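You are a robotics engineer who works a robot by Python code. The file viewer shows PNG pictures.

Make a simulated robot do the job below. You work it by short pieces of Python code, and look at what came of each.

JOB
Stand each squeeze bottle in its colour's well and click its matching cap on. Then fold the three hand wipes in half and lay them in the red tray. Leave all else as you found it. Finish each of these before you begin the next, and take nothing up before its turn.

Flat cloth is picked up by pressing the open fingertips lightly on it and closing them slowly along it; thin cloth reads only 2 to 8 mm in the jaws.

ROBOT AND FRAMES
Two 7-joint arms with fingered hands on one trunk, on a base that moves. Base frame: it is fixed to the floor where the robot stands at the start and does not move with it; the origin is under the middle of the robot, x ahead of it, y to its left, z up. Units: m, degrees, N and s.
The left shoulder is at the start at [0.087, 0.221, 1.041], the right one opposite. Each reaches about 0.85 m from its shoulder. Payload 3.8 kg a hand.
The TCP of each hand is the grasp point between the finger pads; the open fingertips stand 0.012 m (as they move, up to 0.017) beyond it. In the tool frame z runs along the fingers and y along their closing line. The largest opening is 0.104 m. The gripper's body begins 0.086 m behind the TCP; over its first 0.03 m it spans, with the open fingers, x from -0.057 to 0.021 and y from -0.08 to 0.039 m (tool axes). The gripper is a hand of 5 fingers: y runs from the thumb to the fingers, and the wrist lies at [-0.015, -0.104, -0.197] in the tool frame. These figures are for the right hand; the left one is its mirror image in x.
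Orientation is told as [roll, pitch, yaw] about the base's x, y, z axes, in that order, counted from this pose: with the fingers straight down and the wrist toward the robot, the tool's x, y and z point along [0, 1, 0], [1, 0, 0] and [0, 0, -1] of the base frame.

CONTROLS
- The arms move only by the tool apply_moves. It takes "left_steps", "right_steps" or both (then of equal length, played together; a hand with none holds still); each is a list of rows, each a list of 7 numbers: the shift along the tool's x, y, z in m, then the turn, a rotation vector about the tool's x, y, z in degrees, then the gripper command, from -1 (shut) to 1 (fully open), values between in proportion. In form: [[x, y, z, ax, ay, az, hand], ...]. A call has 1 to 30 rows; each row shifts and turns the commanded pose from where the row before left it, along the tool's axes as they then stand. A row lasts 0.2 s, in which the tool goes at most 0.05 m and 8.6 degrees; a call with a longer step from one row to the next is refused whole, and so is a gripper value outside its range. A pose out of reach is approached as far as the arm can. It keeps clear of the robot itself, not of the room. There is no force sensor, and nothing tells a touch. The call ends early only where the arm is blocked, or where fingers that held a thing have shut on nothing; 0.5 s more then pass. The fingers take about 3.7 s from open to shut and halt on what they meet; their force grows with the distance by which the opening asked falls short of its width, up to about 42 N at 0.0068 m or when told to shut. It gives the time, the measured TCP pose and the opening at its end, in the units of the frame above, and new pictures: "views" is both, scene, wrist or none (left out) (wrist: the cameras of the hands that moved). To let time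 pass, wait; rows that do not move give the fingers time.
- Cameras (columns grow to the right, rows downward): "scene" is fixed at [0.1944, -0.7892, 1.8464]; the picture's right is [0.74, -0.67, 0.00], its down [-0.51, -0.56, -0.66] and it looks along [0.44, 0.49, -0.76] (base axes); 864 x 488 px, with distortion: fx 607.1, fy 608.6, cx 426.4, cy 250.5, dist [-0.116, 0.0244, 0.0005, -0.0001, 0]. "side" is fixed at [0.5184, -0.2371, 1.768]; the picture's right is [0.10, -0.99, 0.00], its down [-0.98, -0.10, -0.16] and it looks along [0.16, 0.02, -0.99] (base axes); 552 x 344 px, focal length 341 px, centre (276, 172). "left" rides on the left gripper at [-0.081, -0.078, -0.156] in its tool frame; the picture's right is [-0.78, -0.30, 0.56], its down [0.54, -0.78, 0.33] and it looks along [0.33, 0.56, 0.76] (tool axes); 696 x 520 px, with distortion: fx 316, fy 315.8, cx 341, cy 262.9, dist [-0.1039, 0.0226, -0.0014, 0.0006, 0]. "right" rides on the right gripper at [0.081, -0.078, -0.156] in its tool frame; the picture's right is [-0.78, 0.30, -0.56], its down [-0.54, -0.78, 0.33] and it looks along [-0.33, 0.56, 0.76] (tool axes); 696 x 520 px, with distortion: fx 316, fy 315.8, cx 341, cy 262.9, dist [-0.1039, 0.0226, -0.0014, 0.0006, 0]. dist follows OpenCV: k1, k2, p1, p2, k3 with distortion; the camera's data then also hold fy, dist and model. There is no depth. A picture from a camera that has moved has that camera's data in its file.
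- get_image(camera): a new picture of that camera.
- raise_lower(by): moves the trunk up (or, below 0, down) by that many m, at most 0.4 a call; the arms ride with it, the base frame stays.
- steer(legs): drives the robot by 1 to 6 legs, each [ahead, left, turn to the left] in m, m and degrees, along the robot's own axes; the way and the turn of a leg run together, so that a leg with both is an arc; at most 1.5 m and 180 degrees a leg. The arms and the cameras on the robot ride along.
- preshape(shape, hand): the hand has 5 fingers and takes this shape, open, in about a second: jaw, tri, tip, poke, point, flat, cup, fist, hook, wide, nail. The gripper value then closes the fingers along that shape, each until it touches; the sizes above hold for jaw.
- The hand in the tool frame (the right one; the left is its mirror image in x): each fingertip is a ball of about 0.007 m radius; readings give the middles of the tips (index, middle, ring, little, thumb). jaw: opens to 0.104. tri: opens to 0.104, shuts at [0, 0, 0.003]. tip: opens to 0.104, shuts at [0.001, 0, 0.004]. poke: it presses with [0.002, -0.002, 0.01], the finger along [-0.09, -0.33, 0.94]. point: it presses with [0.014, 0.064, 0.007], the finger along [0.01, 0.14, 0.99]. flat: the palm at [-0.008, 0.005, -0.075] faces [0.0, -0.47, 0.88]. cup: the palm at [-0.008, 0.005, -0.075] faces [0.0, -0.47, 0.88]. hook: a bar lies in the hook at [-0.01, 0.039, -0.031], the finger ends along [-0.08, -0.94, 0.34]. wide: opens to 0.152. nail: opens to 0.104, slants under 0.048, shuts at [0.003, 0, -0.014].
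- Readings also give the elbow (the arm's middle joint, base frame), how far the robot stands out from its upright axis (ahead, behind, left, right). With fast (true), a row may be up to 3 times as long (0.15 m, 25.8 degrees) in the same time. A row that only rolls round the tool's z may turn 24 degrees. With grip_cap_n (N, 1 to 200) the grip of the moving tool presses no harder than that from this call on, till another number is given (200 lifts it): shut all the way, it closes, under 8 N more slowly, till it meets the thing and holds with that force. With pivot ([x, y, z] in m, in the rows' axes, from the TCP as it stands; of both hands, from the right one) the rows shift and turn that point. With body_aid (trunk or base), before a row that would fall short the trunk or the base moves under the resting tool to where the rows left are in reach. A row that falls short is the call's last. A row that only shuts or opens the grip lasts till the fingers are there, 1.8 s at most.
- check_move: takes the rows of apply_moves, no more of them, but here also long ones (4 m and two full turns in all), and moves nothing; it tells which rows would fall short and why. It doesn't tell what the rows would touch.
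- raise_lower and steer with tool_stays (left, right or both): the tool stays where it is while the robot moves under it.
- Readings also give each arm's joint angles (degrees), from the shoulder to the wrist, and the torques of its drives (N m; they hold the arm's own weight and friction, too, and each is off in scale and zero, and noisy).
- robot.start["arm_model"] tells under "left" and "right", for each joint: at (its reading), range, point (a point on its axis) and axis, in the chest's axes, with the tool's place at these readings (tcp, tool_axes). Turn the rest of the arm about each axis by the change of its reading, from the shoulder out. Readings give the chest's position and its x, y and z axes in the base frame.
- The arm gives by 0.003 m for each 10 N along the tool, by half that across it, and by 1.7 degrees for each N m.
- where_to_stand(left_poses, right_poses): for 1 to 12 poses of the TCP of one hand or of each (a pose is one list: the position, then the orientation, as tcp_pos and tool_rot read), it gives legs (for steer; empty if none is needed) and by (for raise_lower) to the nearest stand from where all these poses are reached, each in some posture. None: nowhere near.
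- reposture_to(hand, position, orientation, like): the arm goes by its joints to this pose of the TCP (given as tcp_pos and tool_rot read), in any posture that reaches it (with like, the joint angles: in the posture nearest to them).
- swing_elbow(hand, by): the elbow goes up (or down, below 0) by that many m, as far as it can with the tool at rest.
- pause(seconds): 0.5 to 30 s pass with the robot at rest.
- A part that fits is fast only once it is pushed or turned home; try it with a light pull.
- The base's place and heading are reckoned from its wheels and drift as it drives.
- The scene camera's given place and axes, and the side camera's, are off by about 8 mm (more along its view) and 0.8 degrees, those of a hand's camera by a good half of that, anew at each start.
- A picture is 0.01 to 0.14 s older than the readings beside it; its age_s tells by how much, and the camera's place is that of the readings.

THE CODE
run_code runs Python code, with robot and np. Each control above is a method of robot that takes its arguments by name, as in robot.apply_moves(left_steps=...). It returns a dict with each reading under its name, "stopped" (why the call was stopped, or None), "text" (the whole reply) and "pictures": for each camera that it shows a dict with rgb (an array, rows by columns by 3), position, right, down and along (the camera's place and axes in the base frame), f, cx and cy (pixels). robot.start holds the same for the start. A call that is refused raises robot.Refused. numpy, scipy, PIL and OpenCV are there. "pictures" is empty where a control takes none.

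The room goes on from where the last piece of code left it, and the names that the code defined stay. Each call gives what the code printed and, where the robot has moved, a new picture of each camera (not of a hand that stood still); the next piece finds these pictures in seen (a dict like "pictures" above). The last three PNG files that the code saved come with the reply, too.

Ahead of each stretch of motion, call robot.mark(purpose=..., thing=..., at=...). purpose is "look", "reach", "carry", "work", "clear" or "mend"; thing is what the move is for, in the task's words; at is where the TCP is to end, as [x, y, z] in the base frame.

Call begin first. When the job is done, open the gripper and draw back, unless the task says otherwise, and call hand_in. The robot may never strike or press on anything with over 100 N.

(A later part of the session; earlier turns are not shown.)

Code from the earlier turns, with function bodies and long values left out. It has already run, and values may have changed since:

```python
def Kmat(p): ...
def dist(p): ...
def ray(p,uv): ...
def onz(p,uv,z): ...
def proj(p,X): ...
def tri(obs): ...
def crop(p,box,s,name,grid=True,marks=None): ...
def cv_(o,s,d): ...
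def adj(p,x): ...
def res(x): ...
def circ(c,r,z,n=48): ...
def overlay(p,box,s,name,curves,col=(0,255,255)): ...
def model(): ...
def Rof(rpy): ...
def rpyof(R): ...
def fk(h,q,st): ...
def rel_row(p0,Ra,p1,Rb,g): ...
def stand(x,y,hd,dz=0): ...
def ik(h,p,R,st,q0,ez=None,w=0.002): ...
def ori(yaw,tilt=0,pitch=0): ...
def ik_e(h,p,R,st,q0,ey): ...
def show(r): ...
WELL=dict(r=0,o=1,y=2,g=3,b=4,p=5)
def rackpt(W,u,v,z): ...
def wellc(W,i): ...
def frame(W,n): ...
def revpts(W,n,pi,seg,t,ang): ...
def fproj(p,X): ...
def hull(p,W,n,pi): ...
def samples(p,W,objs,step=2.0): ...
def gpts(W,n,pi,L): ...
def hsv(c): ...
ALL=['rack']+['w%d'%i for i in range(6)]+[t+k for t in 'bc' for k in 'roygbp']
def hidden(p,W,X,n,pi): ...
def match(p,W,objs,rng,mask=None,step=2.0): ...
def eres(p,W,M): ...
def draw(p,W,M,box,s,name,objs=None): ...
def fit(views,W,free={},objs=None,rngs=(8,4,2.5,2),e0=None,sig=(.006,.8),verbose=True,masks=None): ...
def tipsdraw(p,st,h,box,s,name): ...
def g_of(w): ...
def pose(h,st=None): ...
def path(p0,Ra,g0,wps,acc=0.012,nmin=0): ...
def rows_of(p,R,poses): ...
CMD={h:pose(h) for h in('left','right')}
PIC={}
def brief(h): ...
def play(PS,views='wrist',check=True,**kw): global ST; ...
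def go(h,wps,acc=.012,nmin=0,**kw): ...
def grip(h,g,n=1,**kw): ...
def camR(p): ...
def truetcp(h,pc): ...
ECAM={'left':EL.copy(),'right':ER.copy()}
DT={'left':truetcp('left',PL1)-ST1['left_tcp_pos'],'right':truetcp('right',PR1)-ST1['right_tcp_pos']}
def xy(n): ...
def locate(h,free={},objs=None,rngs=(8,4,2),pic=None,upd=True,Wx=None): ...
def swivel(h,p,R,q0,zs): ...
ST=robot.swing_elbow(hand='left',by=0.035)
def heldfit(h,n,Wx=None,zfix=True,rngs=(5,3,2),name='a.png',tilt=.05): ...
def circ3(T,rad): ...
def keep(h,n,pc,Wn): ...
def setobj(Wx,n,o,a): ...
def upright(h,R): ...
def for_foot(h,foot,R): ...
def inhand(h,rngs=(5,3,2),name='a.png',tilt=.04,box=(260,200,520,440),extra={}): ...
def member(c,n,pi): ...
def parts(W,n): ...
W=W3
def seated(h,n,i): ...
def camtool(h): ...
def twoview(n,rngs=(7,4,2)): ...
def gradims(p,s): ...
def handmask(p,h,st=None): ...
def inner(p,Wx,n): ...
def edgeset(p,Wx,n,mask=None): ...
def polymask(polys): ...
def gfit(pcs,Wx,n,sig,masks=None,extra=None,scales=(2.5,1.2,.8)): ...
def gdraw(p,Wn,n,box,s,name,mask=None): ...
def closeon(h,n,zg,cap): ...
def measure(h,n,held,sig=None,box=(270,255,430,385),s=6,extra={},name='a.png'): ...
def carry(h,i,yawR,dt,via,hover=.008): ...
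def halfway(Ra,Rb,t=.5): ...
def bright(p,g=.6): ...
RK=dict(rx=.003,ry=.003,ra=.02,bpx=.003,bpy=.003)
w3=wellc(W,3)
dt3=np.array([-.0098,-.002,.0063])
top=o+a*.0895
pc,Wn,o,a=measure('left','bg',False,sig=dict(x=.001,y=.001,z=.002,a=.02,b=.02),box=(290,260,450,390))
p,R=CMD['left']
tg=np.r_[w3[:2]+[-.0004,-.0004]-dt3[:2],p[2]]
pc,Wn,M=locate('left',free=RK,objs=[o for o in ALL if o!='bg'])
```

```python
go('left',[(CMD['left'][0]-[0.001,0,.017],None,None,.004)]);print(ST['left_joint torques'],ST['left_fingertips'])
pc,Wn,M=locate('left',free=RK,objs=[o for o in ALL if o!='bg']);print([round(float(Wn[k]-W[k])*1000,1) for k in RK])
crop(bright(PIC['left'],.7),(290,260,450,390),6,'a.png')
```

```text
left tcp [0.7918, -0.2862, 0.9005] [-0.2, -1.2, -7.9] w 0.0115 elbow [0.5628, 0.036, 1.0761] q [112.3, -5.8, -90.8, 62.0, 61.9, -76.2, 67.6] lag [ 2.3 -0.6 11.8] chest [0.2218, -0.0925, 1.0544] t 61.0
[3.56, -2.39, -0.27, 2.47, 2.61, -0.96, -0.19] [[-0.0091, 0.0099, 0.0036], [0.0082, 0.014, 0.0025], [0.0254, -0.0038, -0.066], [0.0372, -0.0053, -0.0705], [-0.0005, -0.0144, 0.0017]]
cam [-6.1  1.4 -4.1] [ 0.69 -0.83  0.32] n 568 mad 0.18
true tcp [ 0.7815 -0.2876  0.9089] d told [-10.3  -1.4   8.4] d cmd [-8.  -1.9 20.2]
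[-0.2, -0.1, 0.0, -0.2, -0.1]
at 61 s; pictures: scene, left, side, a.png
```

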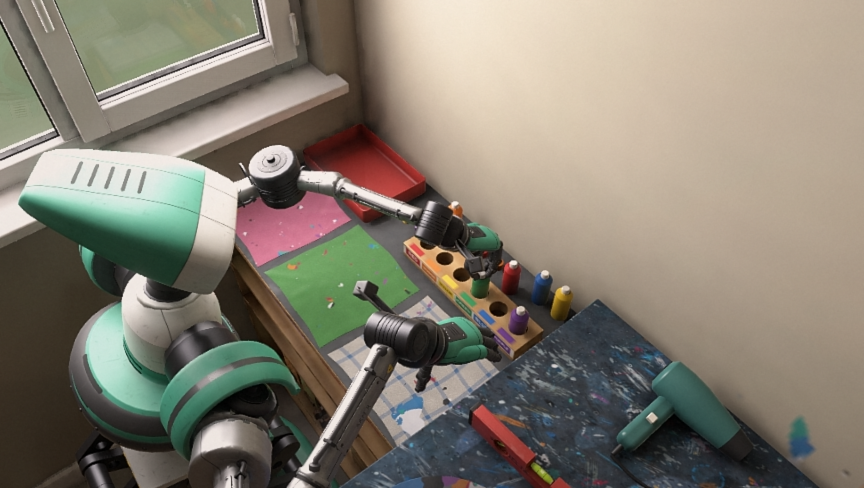

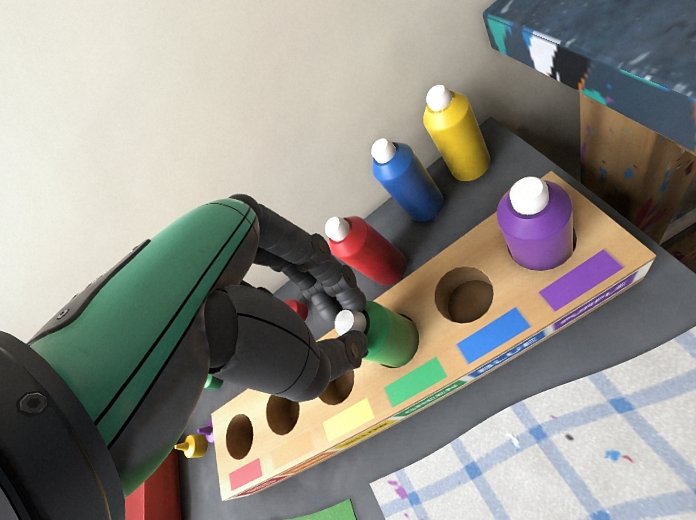

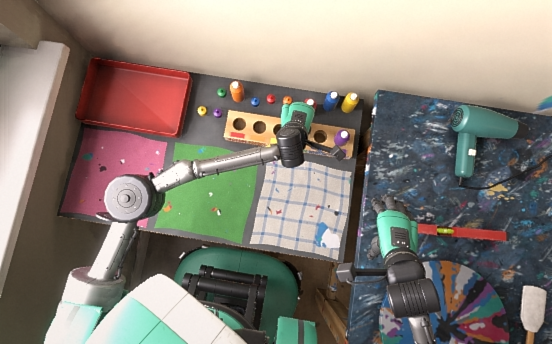

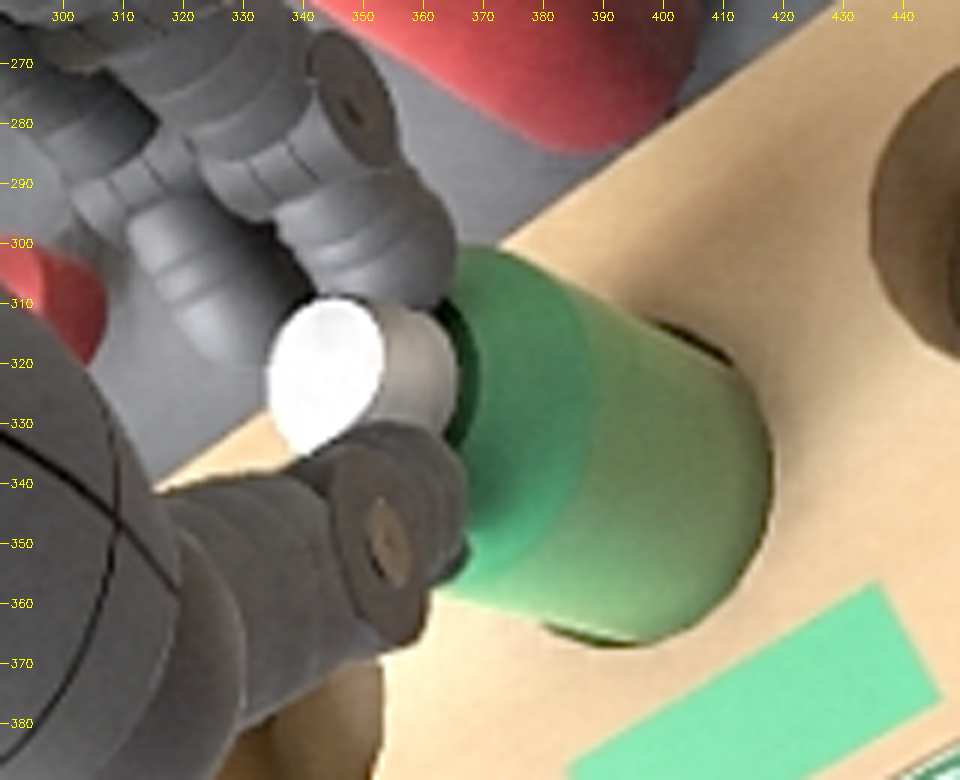

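```python
setobj(W,'bg',np.r_[w3[:2],.8203],np.array([0,0,1.]))
p,R=CMD['left']
robot.mark(purpose='clear',thing='green squeeze bottle',at=[float(v) for v in p+[0,0,.05]])
go('left',[(p+[0,0,.014],None,None,.007)],views=None);grip('left',g_of(.026),views=None)
p,R=CMD['left'];Rg=ori(46,-10);dto=np.array([-.0105,-.006,.0068])
tg=np.r_[xy('bo'),W['zt']+.058]-dto
robot.mark(purpose='reach',thing='orange squeeze bottle',at=[float(v) for v in tg])
go('left',[(p+[0,0,.035],None,g_of(.032),.02,.015),(tg+[-.025,-.02,.08],Rg,g_of(.048),.035,.03),(tg+[-.004,0,.038],Rg,None,.012)])
ECAM['left']=np.r_[-.0085,-.001,-.003,np.radians([.6,.4,.24])]
pc,Wn,M=locate('left',free=dict(box=.001,boy=.001));print(xy('bo'),Wn['box'],Wn['boy'])
draw(pc,Wn,M,(250,200,696,520),2,'a.png')
```

```text
left tcp [0.7908, -0.2864, 0.9015] [0.0, -0.4, -8.0] w 0.0107 elbow [0.5631, 0.0362, 1.077] q [112.6, -5.9, -90.2, 61.8, 62.6, -77.0, 67.0] lag [ 1.3 -0.8 -1.2] chest [0.2237, -0.0932, 1.0534] t 62.0
left tcp [0.7903, -0.2865, 0.9002] [-0.1, 0.0, -8.0] w 0.0274 elbow [0.5628, 0.036, 1.076] q [112.4, -5.9, -90.1, 61.6, 62.8, -77.0, 66.8] lag [ 0.8 -0.9 -2.5] chest [0.2239, -0.0932, 1.0536] t 63.5
left tcp [0.894, -0.0954, 0.896] [-10.1, -0.1, 45.9] w 0.0466 elbow [0.5738, 0.1029, 1.072] q [112.0, 7.5, -93.1, 57.7, 58.3, -89.7, 102.9] lag [ 0.6 -1.4 -2.1] chest [0.2246, -0.0933, 1.0532] t 67.1
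cam [-10.9   0.8  -3.6] [0.77 0.05 0.3 ] n 213 mad 0.21
true tcp [ 0.8826 -0.099   0.905 ] d told [-11.4  -3.6   9. ] d cmd [-10.8  -5.    6.9]
[ 0.8869 -0.1   ] 0.8862356723335779 -0.09952116546978984
at 67 s; pictures: scene, left, side, a.png
```

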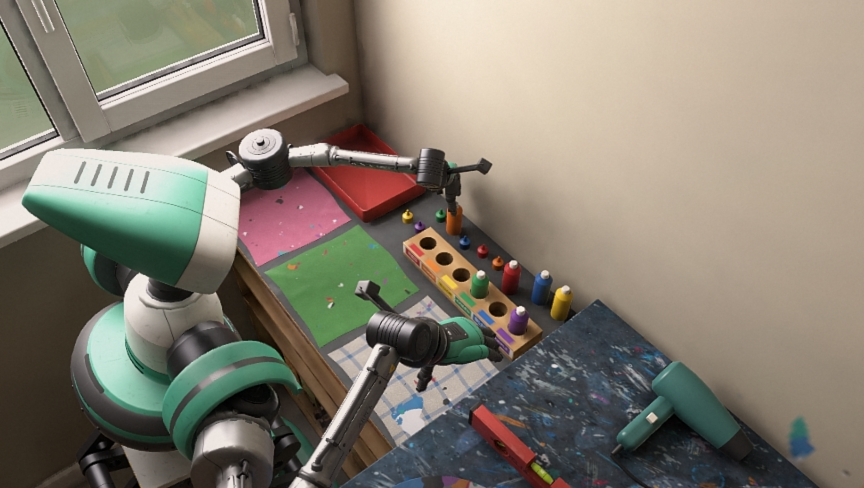

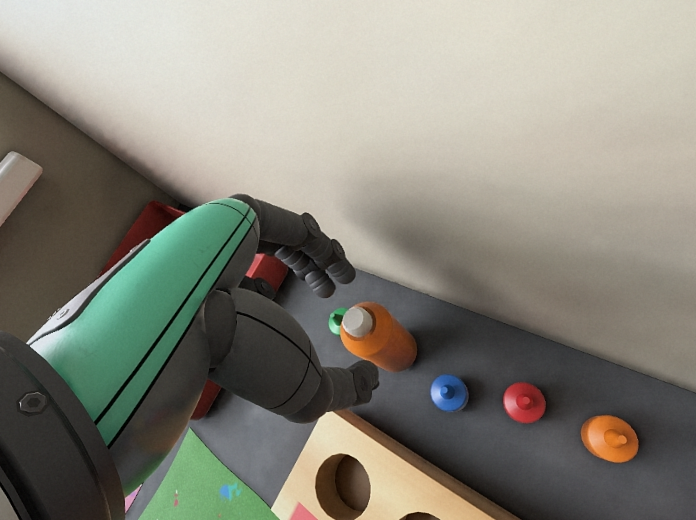

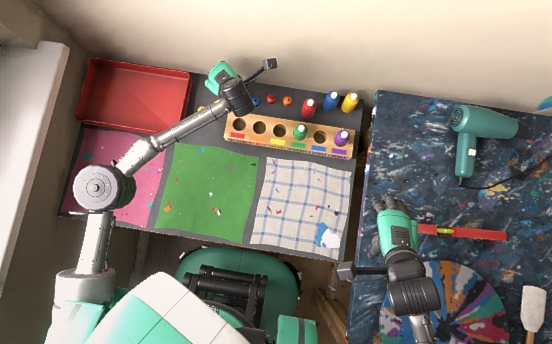

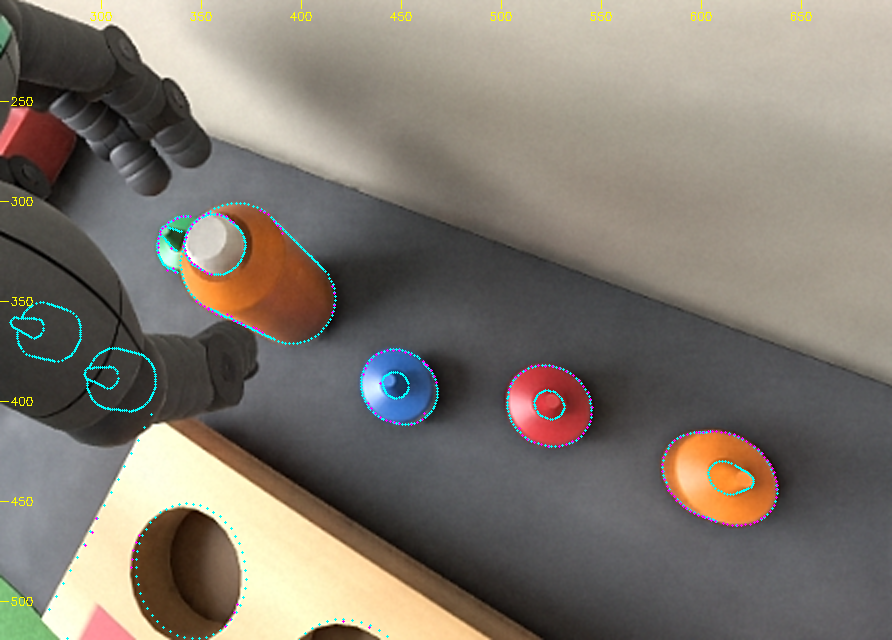

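```python
W['box'],W['boy']=Wn['box'],Wn['boy']
tg=np.r_[xy('bo'),W['zt']+.058]-DT['left']
if go('left',[(tg+[-.001,0,.015],None,g_of(.046),.012,.005),(tg,None,None,.008)]):
    pc,Wn,M=locate('left',free=dict(box=.001,boy=.001,**RK));W['box'],W['boy']=Wn['box'],Wn['boy']
    print('bottle - tcp',((np.r_[xy('bo'),W['zt']+.058]-truetcp('left',pc))*1000).round(1),[round(float(Wn[k]-W[k])*1000,1) for k in RK])
    closeon('left','bo',W['zt']+.058,10)
    pc,Wn,o,a=measure('left','bo',False,extra=RK)
```

```text
left tcp [0.8972, -0.0956, 0.8579] [-10.1, -0.1, 45.9] w 0.0466 elbow [0.5761, 0.102, 1.0532] q [108.4, 7.2, -94.0, 57.1, 55.9, -87.1, 104.5] lag [ 0.1 -1.  -2. ] chest [0.2245, -0.0933, 1.0532] t 68.5
cam [-12.7   0.2  -2.5] [ 0.88 -0.38  0.28] n 265 mad 0.2
true tcp [ 0.8853 -0.0994  0.8682] d told [-11.9  -3.8  10.3] d cmd [-11.7  -4.8   8.3]
bottle - tcp [ 0.5 -0.1 -1.3] [-0.8, 0.6, 7.9, 0.0, 0.0]
left tcp [0.8978, -0.0961, 0.8565] [-10.1, -0.1, 45.9] w 0.0329 elbow [0.5758, 0.1009, 1.052] q [108.2, 7.0, -94.1, 56.8, 55.8, -86.9, 104.5] lag [ 0.2 -1.5 -2.1] chest [0.2245, -0.0933, 1.0532] t 69.3
[-0.0086, 0.0206, 0.0042] [0.0077, 0.0221, 0.0038] [-0.0002, -0.0265, 0.0027] (array([ 0.0014, -0.0018]), array([0.0001, 0.0003, 0.0005]))
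cam [-13.5   0.3  -2.8] [ 0.84 -0.57  0.28] n 202 mad 0.18
true tcp [ 0.8855 -0.1     0.8664] d told [-12.3  -3.9   9.9] d cmd [-12.1  -5.3   7.8]
bo foot [ 0.8853 -0.1003  0.8089] shift [-0.5 -0.9  0. ] tilt [-0.17  0.05] axis at tcp (tool) [ 0.  -0.5 -0. ]
at 69 s; pictures: scene, left, side, a.png
```

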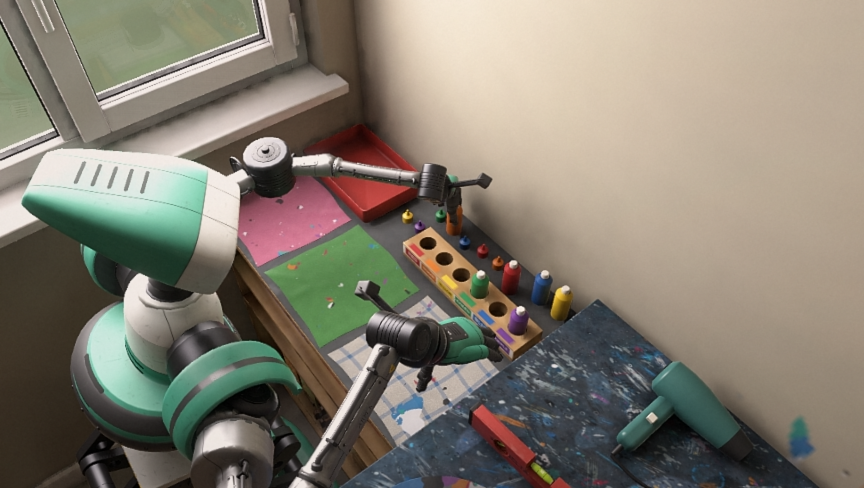

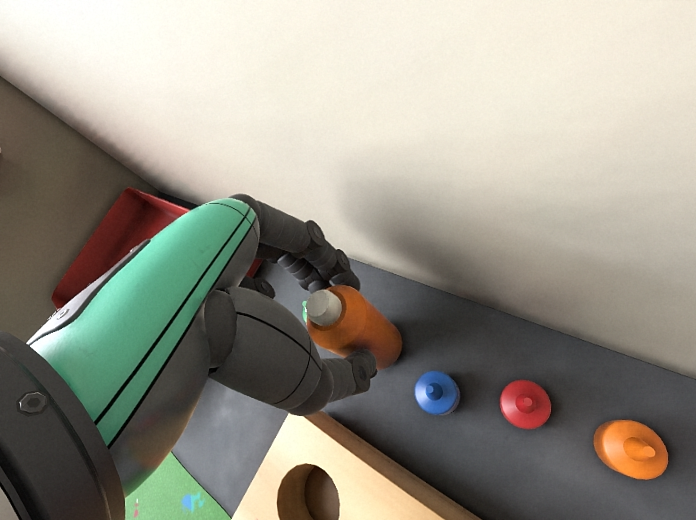

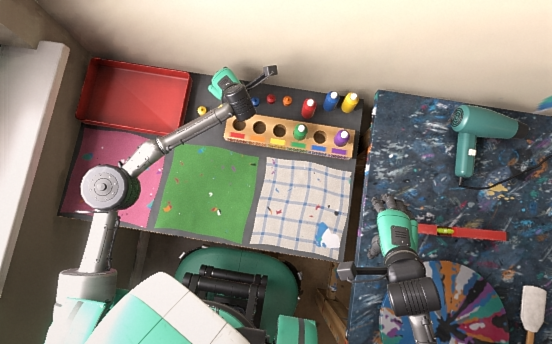

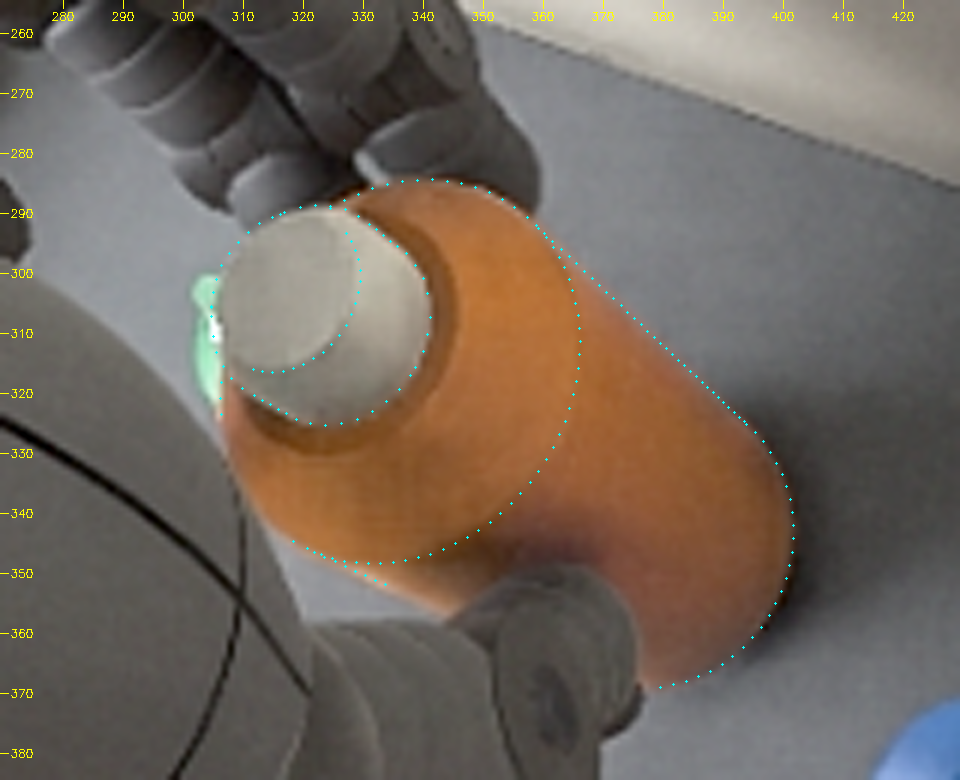

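```python
w1=wellc(W,1)
if carry('left',1,ori(-4,-10),np.array([-.0098,-.0045,.007]),[(o+[-.004,0,.066],0,.02,.02),(w1+[0,0,.026],1,.035,.015)]):
    ECAM['left']=np.r_[-.0064,0,-.004,np.radians([.45,-.8,.2])]
    pc,Wn,o,a=measure('left','bo',True,extra=RK);print('off well',((o-wellc(Wn,1))*1000).round(1),[round(float(Wn[k]-W[k])*1000,1) for k in RK])
```

```text
left tcp [0.7997, -0.1707, 0.9052] [-10.1, 0.1, -4.0] w 0.0292 elbow [0.568, 0.1761, 1.0711] q [111.6, 21.7, -88.9, 88.2, 64.0, -72.0, 74.2] lag [ 1.2 -1.8 -1.9] chest [0.2246, -0.0933, 1.0531] t 72.5
cam [-3.5 -0.4 -4.1] [ 0.63 -0.14 -0.16] n 727 mad 0.35
true tcp [ 0.7918 -0.1735  0.9128] d told [-7.9 -2.8  7.6] d cmd [-6.7 -4.5  5.7]
bo foot [ 0.7897 -0.1747  0.8553] shift [-0.6 -1.6  0. ] tilt [1.11 1.93] axis at tcp (tool) [ 0.7 -1.  -0.1]
off well [ 0.9 -1.6  6.7] [-0.3, 0.4, -9.9, -0.3, 0.2]
at 72 s; pictures: scene, left, side, a.png
```

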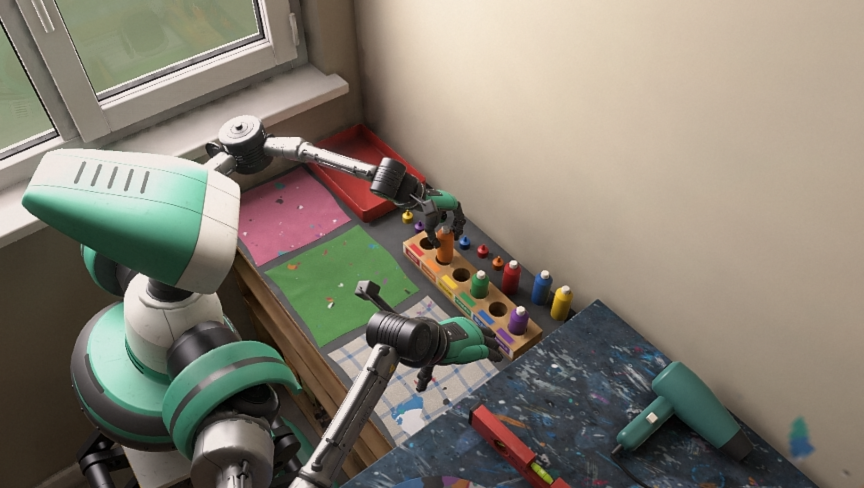

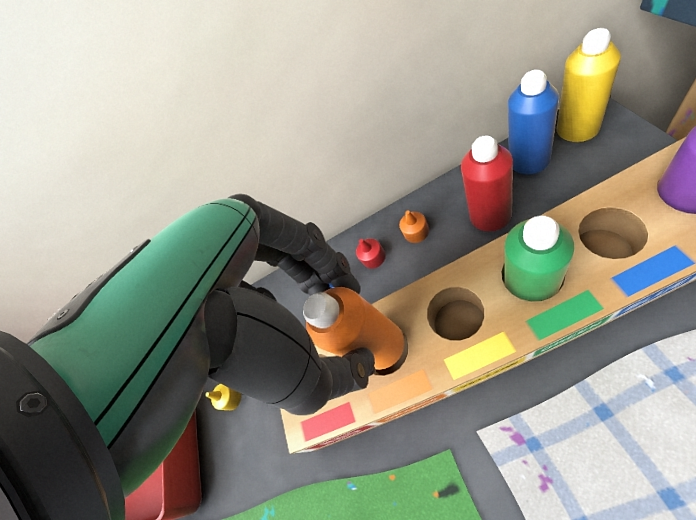

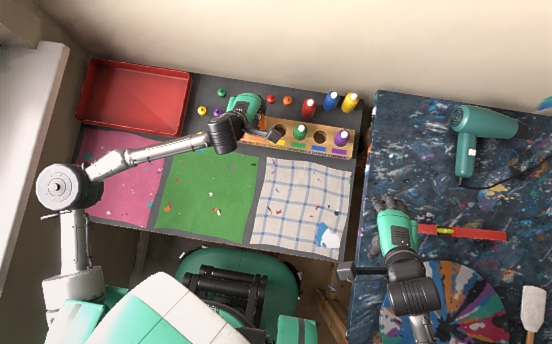

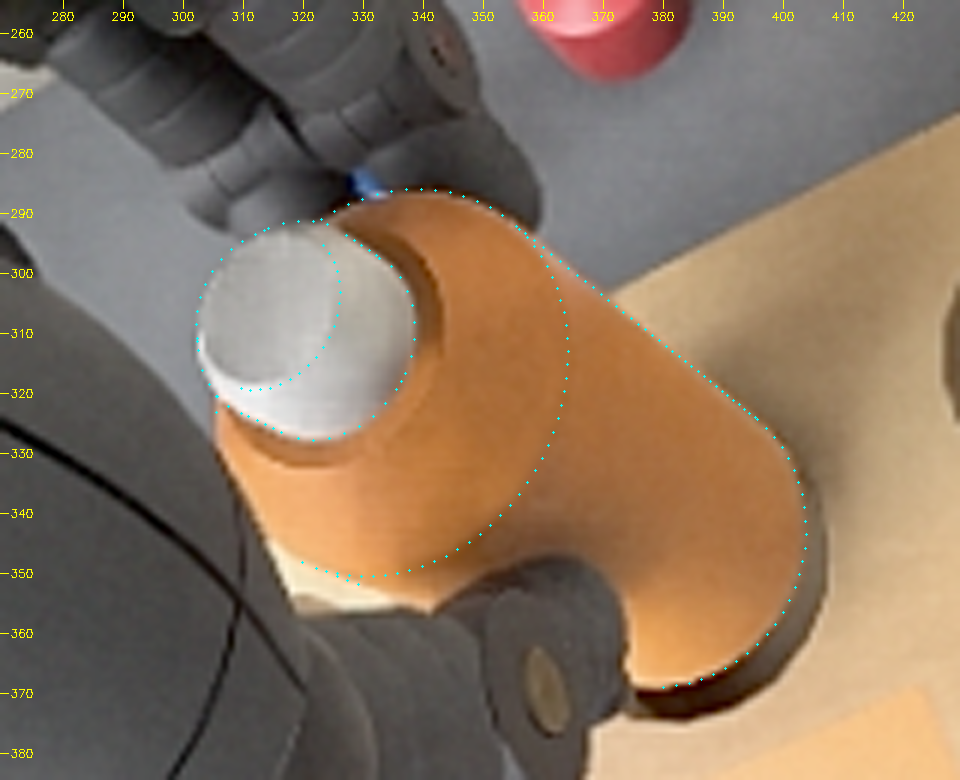

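```python
PLACED=['bg','bp']
def FREE(skip=()):
    f=dict(rx=.002,ry=.002,ra=.01)
    for n in PLACED:
        if n not in skip: f.update({n+'x':.0015,n+'y':.0015,n+'z':.0015,n+'a':.02,n+'b':.02})
    return f
def commit(Wn,f):
    for k in f: W[k]=Wn[k]
    print('rack',round(W['rx'],4),round(W['ry'],4),round(np.degrees(W['ra']),2),*[f"{n} top {((frame(W,n)[0]+frame(W,n)[3]*W['hn']-wellc(W,WELL[n[1]]))*1000).round(1)}" for n in PLACED])
ECAM['left']=np.r_[-.0064,0,-.004,np.radians([.45,-.8,.2])]
f=FREE();pc,Wn,o,a=measure('left','bo',True,extra=f);commit(Wn,f);w1=wellc(W,1);print('off well',((o-w1)*1000).round(1))
draw(pc,Wn,[],(400,20,696,370),3,'b.png')
```

```text
cam [-7.9 -1.6 -4.8] [ 0.74 -0.79  0.31] n 741 mad 0.21
true tcp [ 0.7888 -0.1737  0.9131] d told [-10.9  -3.    7.9] d cmd [-9.6 -4.8  6. ]
bo foot [ 0.7874 -0.1749  0.8556] shift [ 0.1 -0.  -0. ] tilt [0.4  1.84] axis at tcp (tool) [ 0.6 -1.  -0.1]
rack 0.7812 -0.2585 -3.67 bg top [-0.4 -0.4 60.8] bp top [ 1.8  0.3 60.5]
off well [ 0.8 -1.7  7. ]
at 72 s; pictures: a.png, b.png
```

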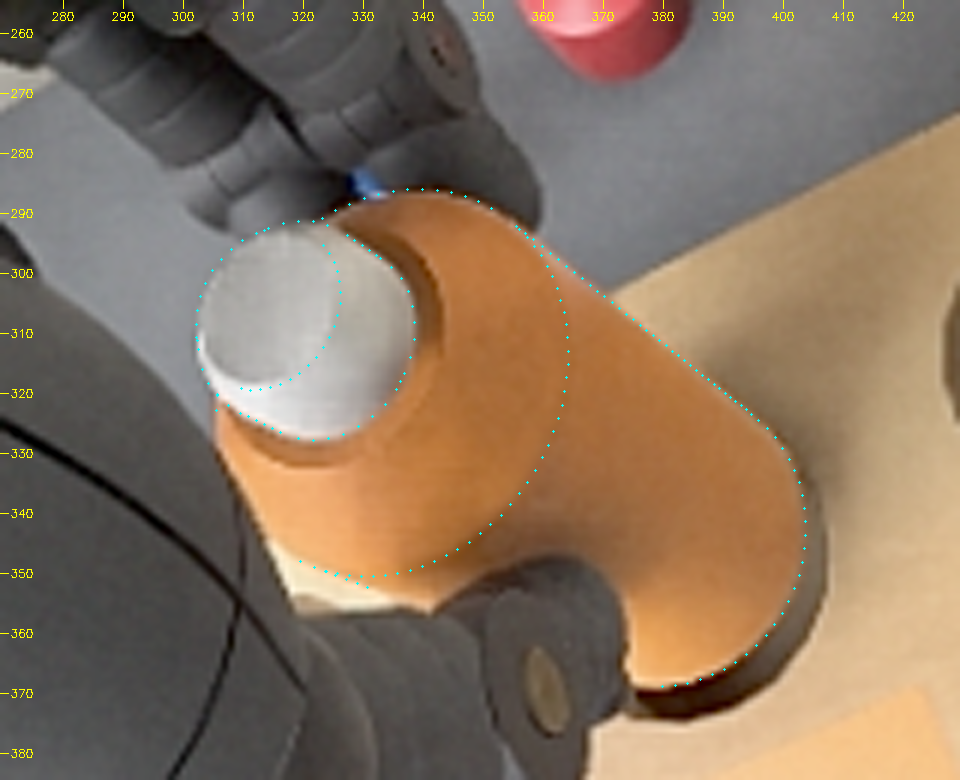

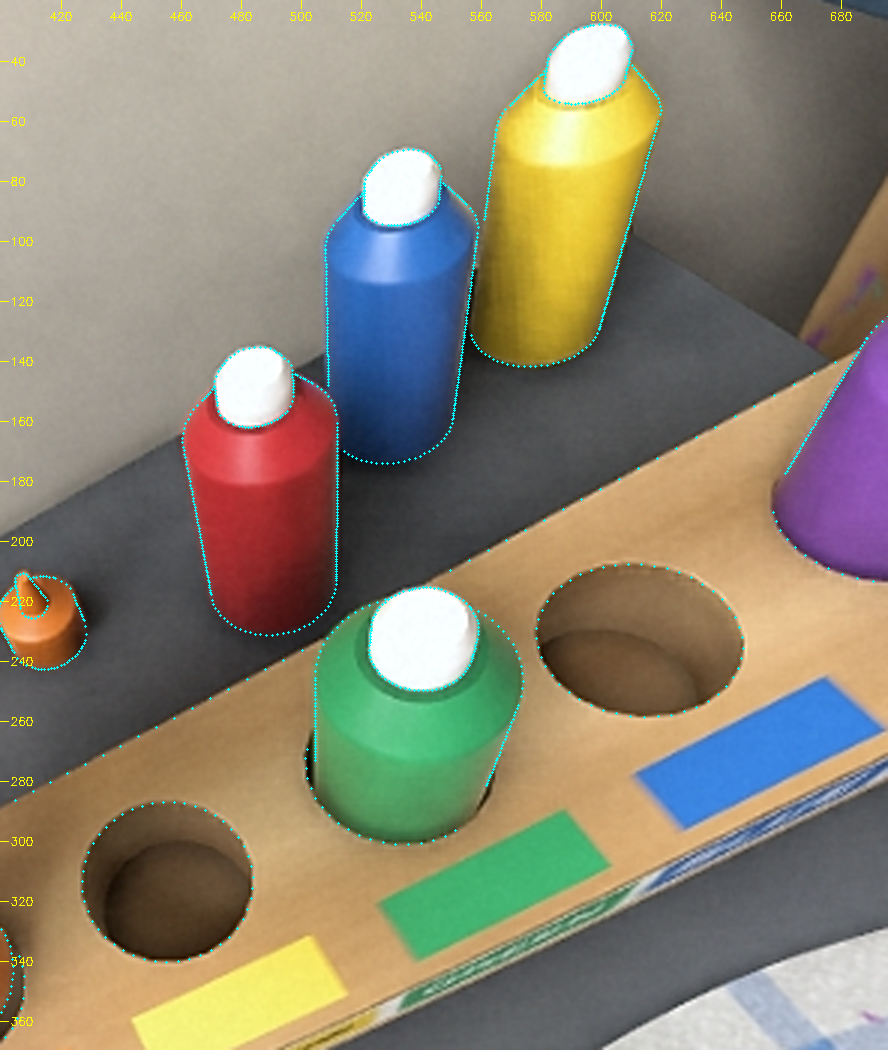

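```python
def insert(h,i,t=1.0):
    wc=wellc(W,i);Rw=halfway(CMD[h][1],upright(h,CMD[h][1]),t);l0=pose(h)[0]-CMD[h][0];print(ST[h+'_joint torques'])
    if not go(h,[(for_foot(h,wc+[0,0,.004],Rw),Rw,None,.004,.002),(for_foot(h,wc+[0,0,-.014],Rw),Rw,None,.005)]): return False
    dl=pose(h)[0]-CMD[h][0]-l0;print('extra lag',(dl*1000).round(1),ST[h+'_joint torques'])
    if dl[2]>.002: return False
    go(h,[(for_foot(h,wc+[0,0,-.0285],Rw),Rw,None,.006)])
    dl=pose(h)[0]-CMD[h][0]-l0;print('extra lag',(dl*1000).round(1),ST[h+'_joint torques'])
    return True
ok=insert('left',1)
pc,Wn,o,a=measure('left','bo',True,sig=dict(x=.001,y=.001,z=.003,a=.01,b=.01),extra=FREE());print(ok,'off well',((o-w1)*1000).round(1))
```

```text
[18.11, 0.03, 8.88, 0.28, -0.75, 0.48, -0.07]
left tcp [0.7989, -0.1709, 0.8839] [-8.0, -0.1, -4.0] w 0.0292 elbow [0.5702, 0.1712, 1.0639] q [110.3, 20.8, -90.4, 88.3, 61.5, -72.2, 75.0] lag [ 1.6 -1.8 -2.2] chest [0.2246, -0.0933, 1.0531] t 74.0
extra lag [ 0.4 -0.1 -0.3] [18.44, -0.42, 8.5, -0.11, -0.7, 0.45, -0.06]
left tcp [0.7987, -0.1713, 0.8699] [-8.1, -0.2, -4.0] w 0.0292 elbow [0.5702, 0.172, 1.0571] q [108.9, 20.9, -91.0, 88.7, 60.0, -71.2, 75.9] lag [ 1.4 -2.2 -1.7] chest [0.2245, -0.0933, 1.0532] t 74.8
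extra lag [ 0.2 -0.5  0.2] [17.86, -0.99, 8.52, -0.18, -0.56, 0.32, -0.09]
cam [-8.1 -1.  -4.2] [ 0.69 -0.91  0.23] n 751 mad 0.25
true tcp [ 0.7875 -0.1741  0.8787] d told [-11.2  -2.8   8.8] d cmd [-9.8 -5.   7. ]
bo foot [ 0.7867 -0.1736  0.8211] shift [ 0.  -0.4 -0.1] tilt [-0.05  0.24] axis at tcp (tool) [ 0.7 -1.  -0.1]
True off well [  0.   -0.4 -27.5]
at 75 s; pictures: scene, left, side, a.png
```

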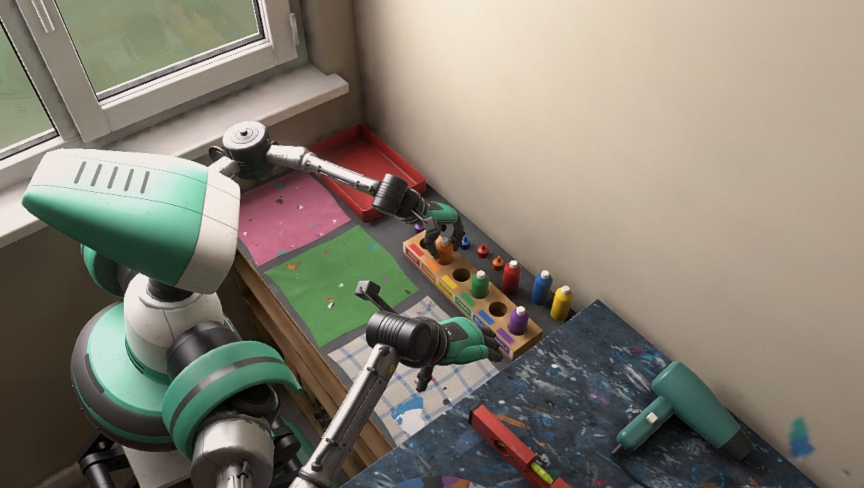

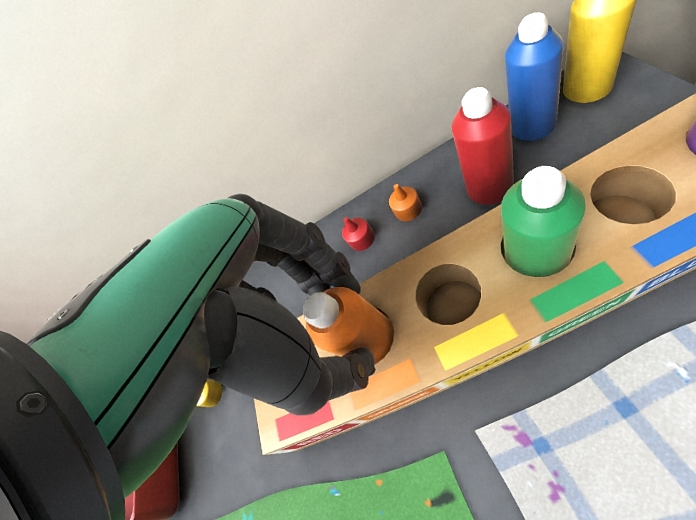

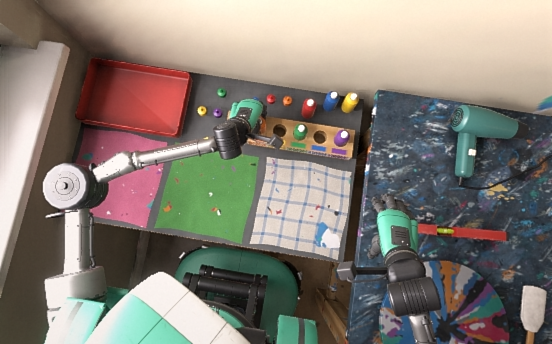

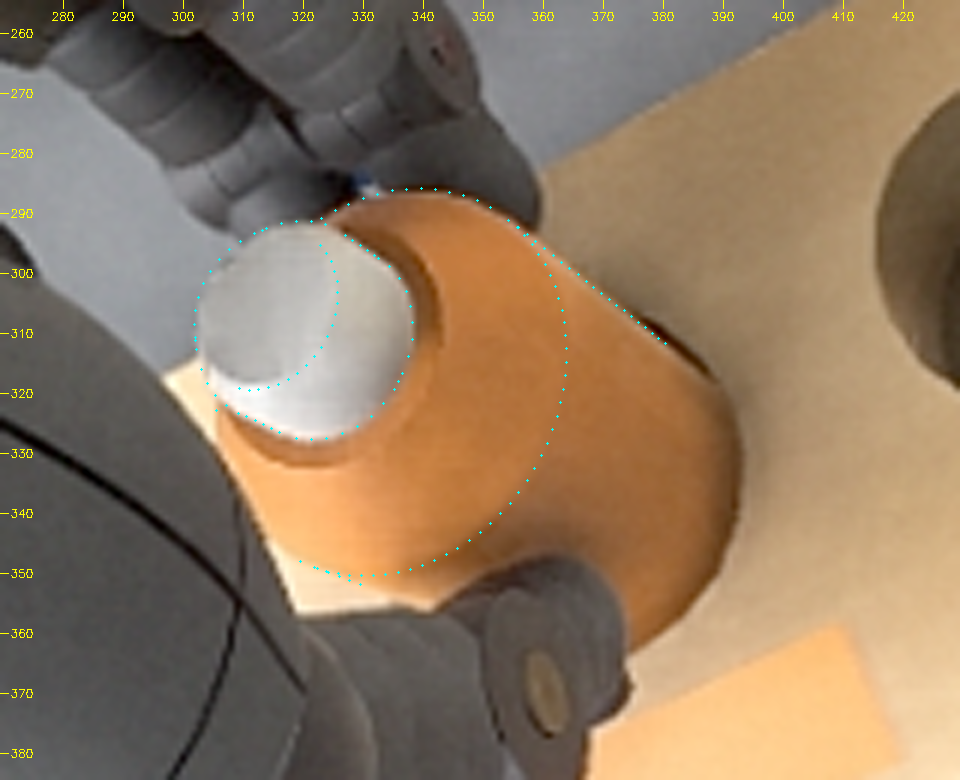

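```python
def placed(n):
    setobj(W,n,np.r_[wellc(W,WELL[n[1]])[:2],.8205],np.array([0,0,1.]));PLACED.append(n)
placed('bo')
robot.mark(purpose='clear',thing='orange squeeze bottle',at=[float(v) for v in CMD['left'][0]+[0,0,.06]])
grip('left',g_of(.047),views=None)
p,R=CMD['left'];Rg=ori(9,-16);dtr=np.array([-.0105,-.002,.0065])
tg=np.r_[xy('br'),W['zt']+.058]-dtr
robot.mark(purpose='reach',thing='red squeeze bottle',at=[float(v) for v in tg])
if go('left',[(p+[0,0,.068],None,None,.022,.02),(tg+[-.006,0,.075],Rg,None,.035,.02),(tg+[-.002,0,.038],Rg,None,.012)]):
    ECAM['left']=np.r_[-.0075,.002,-.004,np.radians([.7,-.6,.3])]
    f=FREE();f.update(brx=.001,bry=.001);pc,Wn,M=locate('left',free=f);commit(Wn,f);print(xy('br'))
    draw(pc,Wn,M,(200,150,696,520),2,'a.png')
```

```text
left tcp [0.7984, -0.171, 0.8694] [-8.0, -0.1, -4.0] w 0.0462 elbow [0.5702, 0.172, 1.0571] q [108.8, 21.0, -91.0, 88.7, 59.9, -71.2, 75.9] lag [ 1.1 -1.9 -2.2] chest [0.2245, -0.0933, 1.0532] t 76.5
left tcp [0.8655, -0.3054, 0.896] [-15.8, -0.3, 8.8] w 0.0462 elbow [0.5491, -0.0071, 1.0599] q [109.5, -14.8, -89.2, 37.4, 62.2, -65.9, 76.2] lag [ 0.6 -1.2 -2.4] chest [0.2247, -0.0934, 1.0529] t 79.6
cam [-8.  -0.6 -4.4] [ 0.79 -0.47  0.62] n 748 mad 0.16
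true tcp [ 0.8541 -0.3068  0.9045] d told [-11.4  -1.4   8.5] d cmd [-10.8  -2.7   6.2]
rack 0.7809 -0.2594 -3.35 bg top [-0.1 -0.2 60.4] bp top [ 1.5  0.4 60.8] bo top [-0.5 -0.9 58.7]
[ 0.8562 -0.3067]
at 80 s; pictures: scene, left, side, a.png
```

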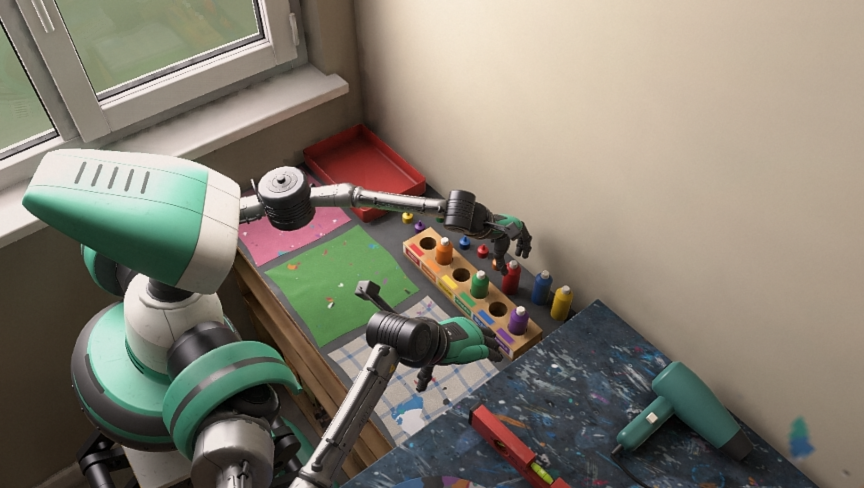

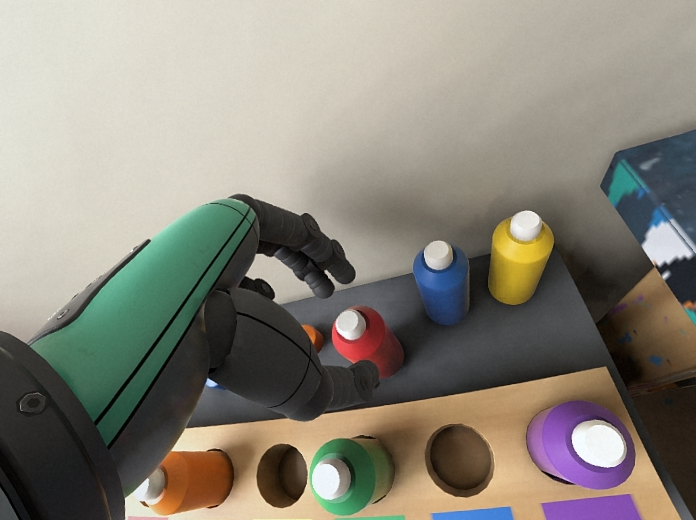

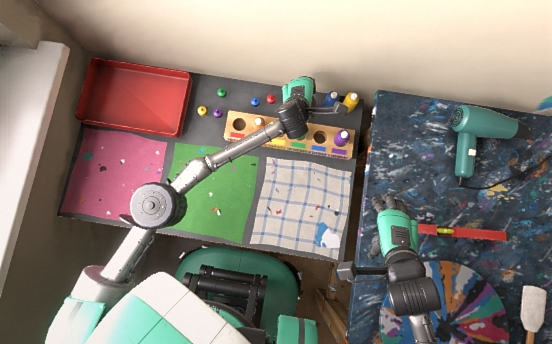

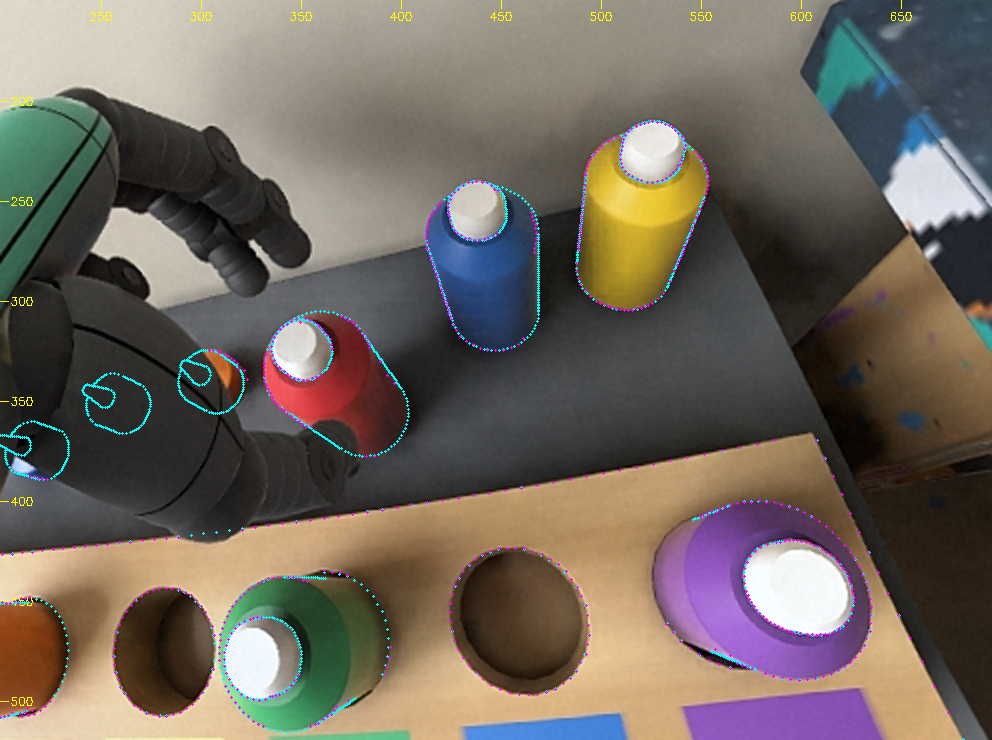

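```python
def pickb(h,n,zg=.058):
    tg=np.r_[xy(n),W['zt']+zg]-DT[h]
    if not go(h,[(tg+[0,0,.015],None,g_of(.046),.012,.005),(tg,None,None,.008)]): return
    f=FREE();f.update({n+'x':.001,n+'y':.001});pc,Wn,M=locate(h,free=f);commit(Wn,f)
    d=np.r_[xy(n),W['zt']+zg]-truetcp(h,pc);print('bottle - tcp',(d*1000).round(1))
    if np.linalg.norm(d[:2])>.004: return
    closeon(h,n,W['zt']+zg,10)
    return measure(h,n,False,extra=FREE(),box=(270,255,430,385) if h=='left' else (250,255,410,385))
pc,Wn,o,a=pickb('left','br')
```

```text
left tcp [0.8675, -0.3049, 0.858] [-15.8, -0.2, 8.8] w 0.0462 elbow [0.5501, -0.0069, 1.041] q [105.6, -14.8, -90.6, 37.2, 59.7, -63.2, 77.6] lag [ 0.5 -0.9 -2.7] chest [0.2246, -0.0934, 1.0529] t 80.8
cam [-8.4 -0.7 -3.5] [ 0.79 -0.5   0.57] n 658 mad 0.21
true tcp [ 0.8559 -0.3064  0.8674] d told [-11.6  -1.5   9.4] d cmd [-11.1  -2.4   6.7]
rack 0.781 -0.2594 -3.38 bg top [-0.1 -0.4 60.8] bp top [ 1.4  0.6 60.7] bo top [-0.5 -0.9 58.7]
bottle - tcp [ 0.1 -0.4 -0.5]
left tcp [0.867, -0.3058, 0.8581] [-15.8, -0.3, 8.8] w 0.0274 elbow [0.5489, -0.007, 1.0409] q [105.6, -14.9, -90.6, 37.2, 59.6, -63.2, 77.7] lag [-0.1 -1.4 -2.1] chest [0.2245, -0.0934, 1.053] t 82.7
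[-0.0082, 0.0192, 0.0044] [0.0095, 0.0196, 0.0043] [0.0001, -0.0234, 0.0031] (array([ 0.0032, -0.0017]), array([-0.0005, -0.0021, -0.0025]))
cam [-8.  -0.6 -3.3] [ 0.78 -0.45  0.64] n 573 mad 0.19
true tcp [ 0.8554 -0.3072  0.8675] d told [-11.6  -1.4   9.4] d cmd [-11.7  -2.8   7.3]
br foot [ 0.8537 -0.3083  0.8089] shift [-2.3 -1.5  0. ] tilt [0.84 0.73] axis at tcp (tool) [-0.3 -0.9  0.1]
at 83 s; pictures: scene, left, side, a.png
```

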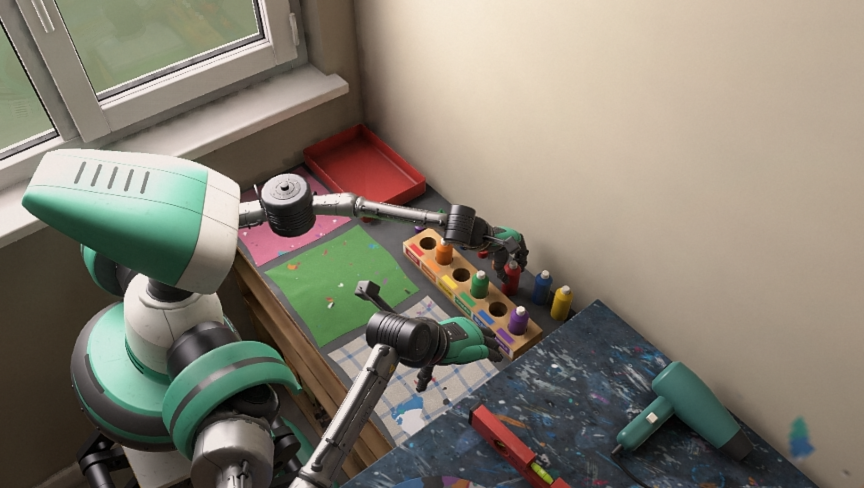

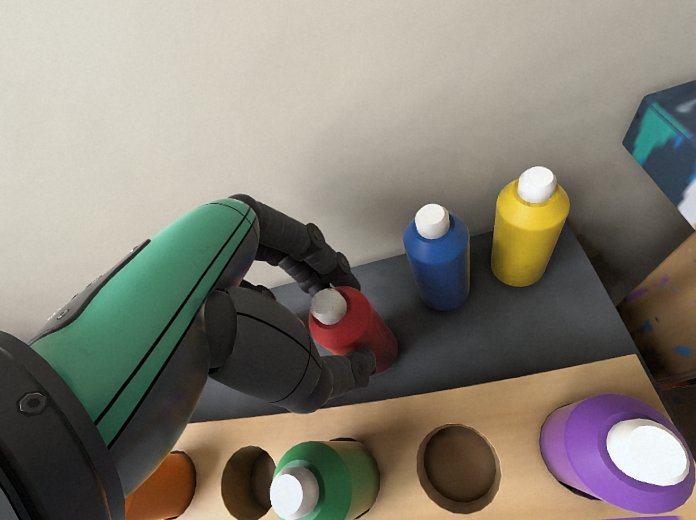

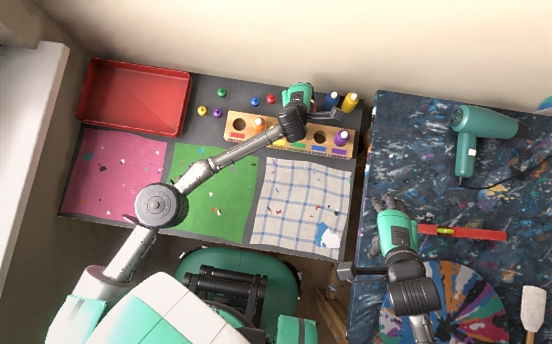

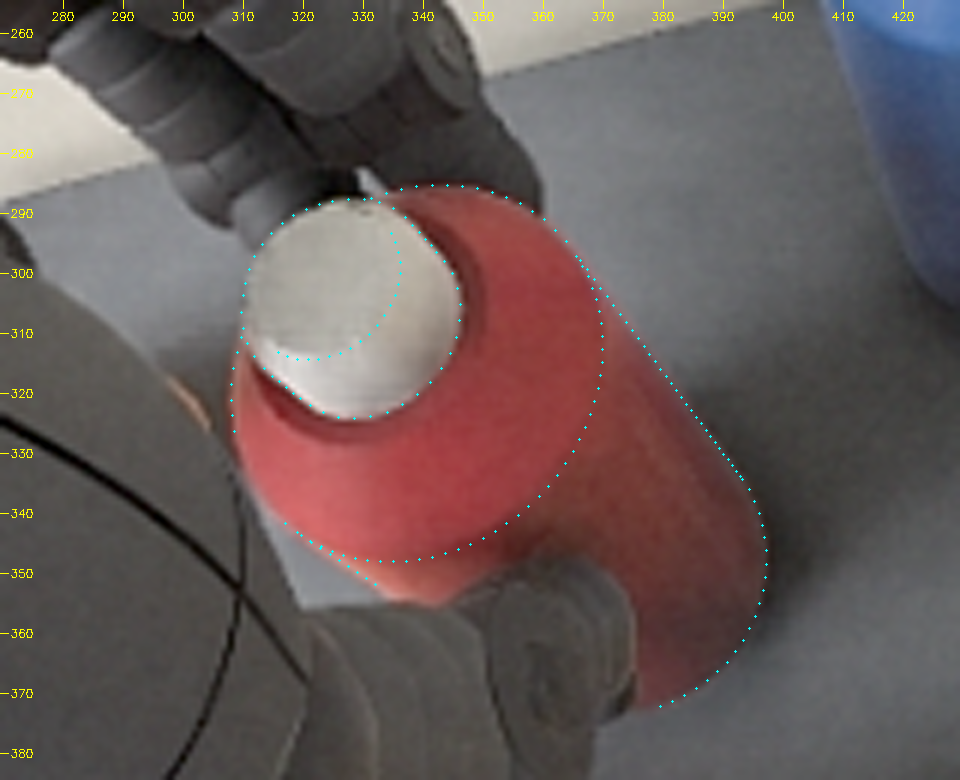

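```python
w0=wellc(W,0)
if carry('left',0,ori(-39,-16),np.array([-.009,-.006,.007]),[(o+[0,0,.075],0,.02,.025),((.85,-.135,.885),.75,.04,.03),(w0+[0,0,.026],1,.03,.012)]):
    ECAM['left']=np.r_[-.0045,-.002,-.004,np.radians([.2,-.9,.2])]
    f=FREE();pc,Wn,o,a=measure('left','br',True,extra=f);commit(Wn,f);print('off well',((o-wellc(W,0))*1000).round(1))
```

```text
left tcp [0.7998, -0.1137, 0.9055] [-15.6, -0.8, -39.1] w 0.0289 elbow [0.5491, 0.239, 1.028] q [101.5, 34.7, -76.4, 85.2, 88.9, -61.0, 19.3] lag [ 0.6 -2.2 -2.7] chest [0.225, -0.0933, 1.0521] t 85.9
cam [-6.5 -7.2 -5. ] [ 0.48 -0.68  0.26] n 705 mad 0.16
true tcp [ 0.7894 -0.1181  0.913 ] d told [-10.4  -4.4   7.5] d cmd [-9.9 -6.6  4.8]
br foot [ 0.7859 -0.1204  0.8545] shift [-1.8 -2.9  0.1] tilt [2.58 2.43] axis at tcp (tool) [-0.3 -0.7  0.1]
rack 0.7813 -0.2587 -3.71 bg top [-0.3 -0.4 60.8] bp top [ 1.2  0.6 60.9] bo top [ 0.1 -0.2 60.3]
off well [-4.6 -4.   5.9]
at 86 s; pictures: scene, left, side, a.png
```

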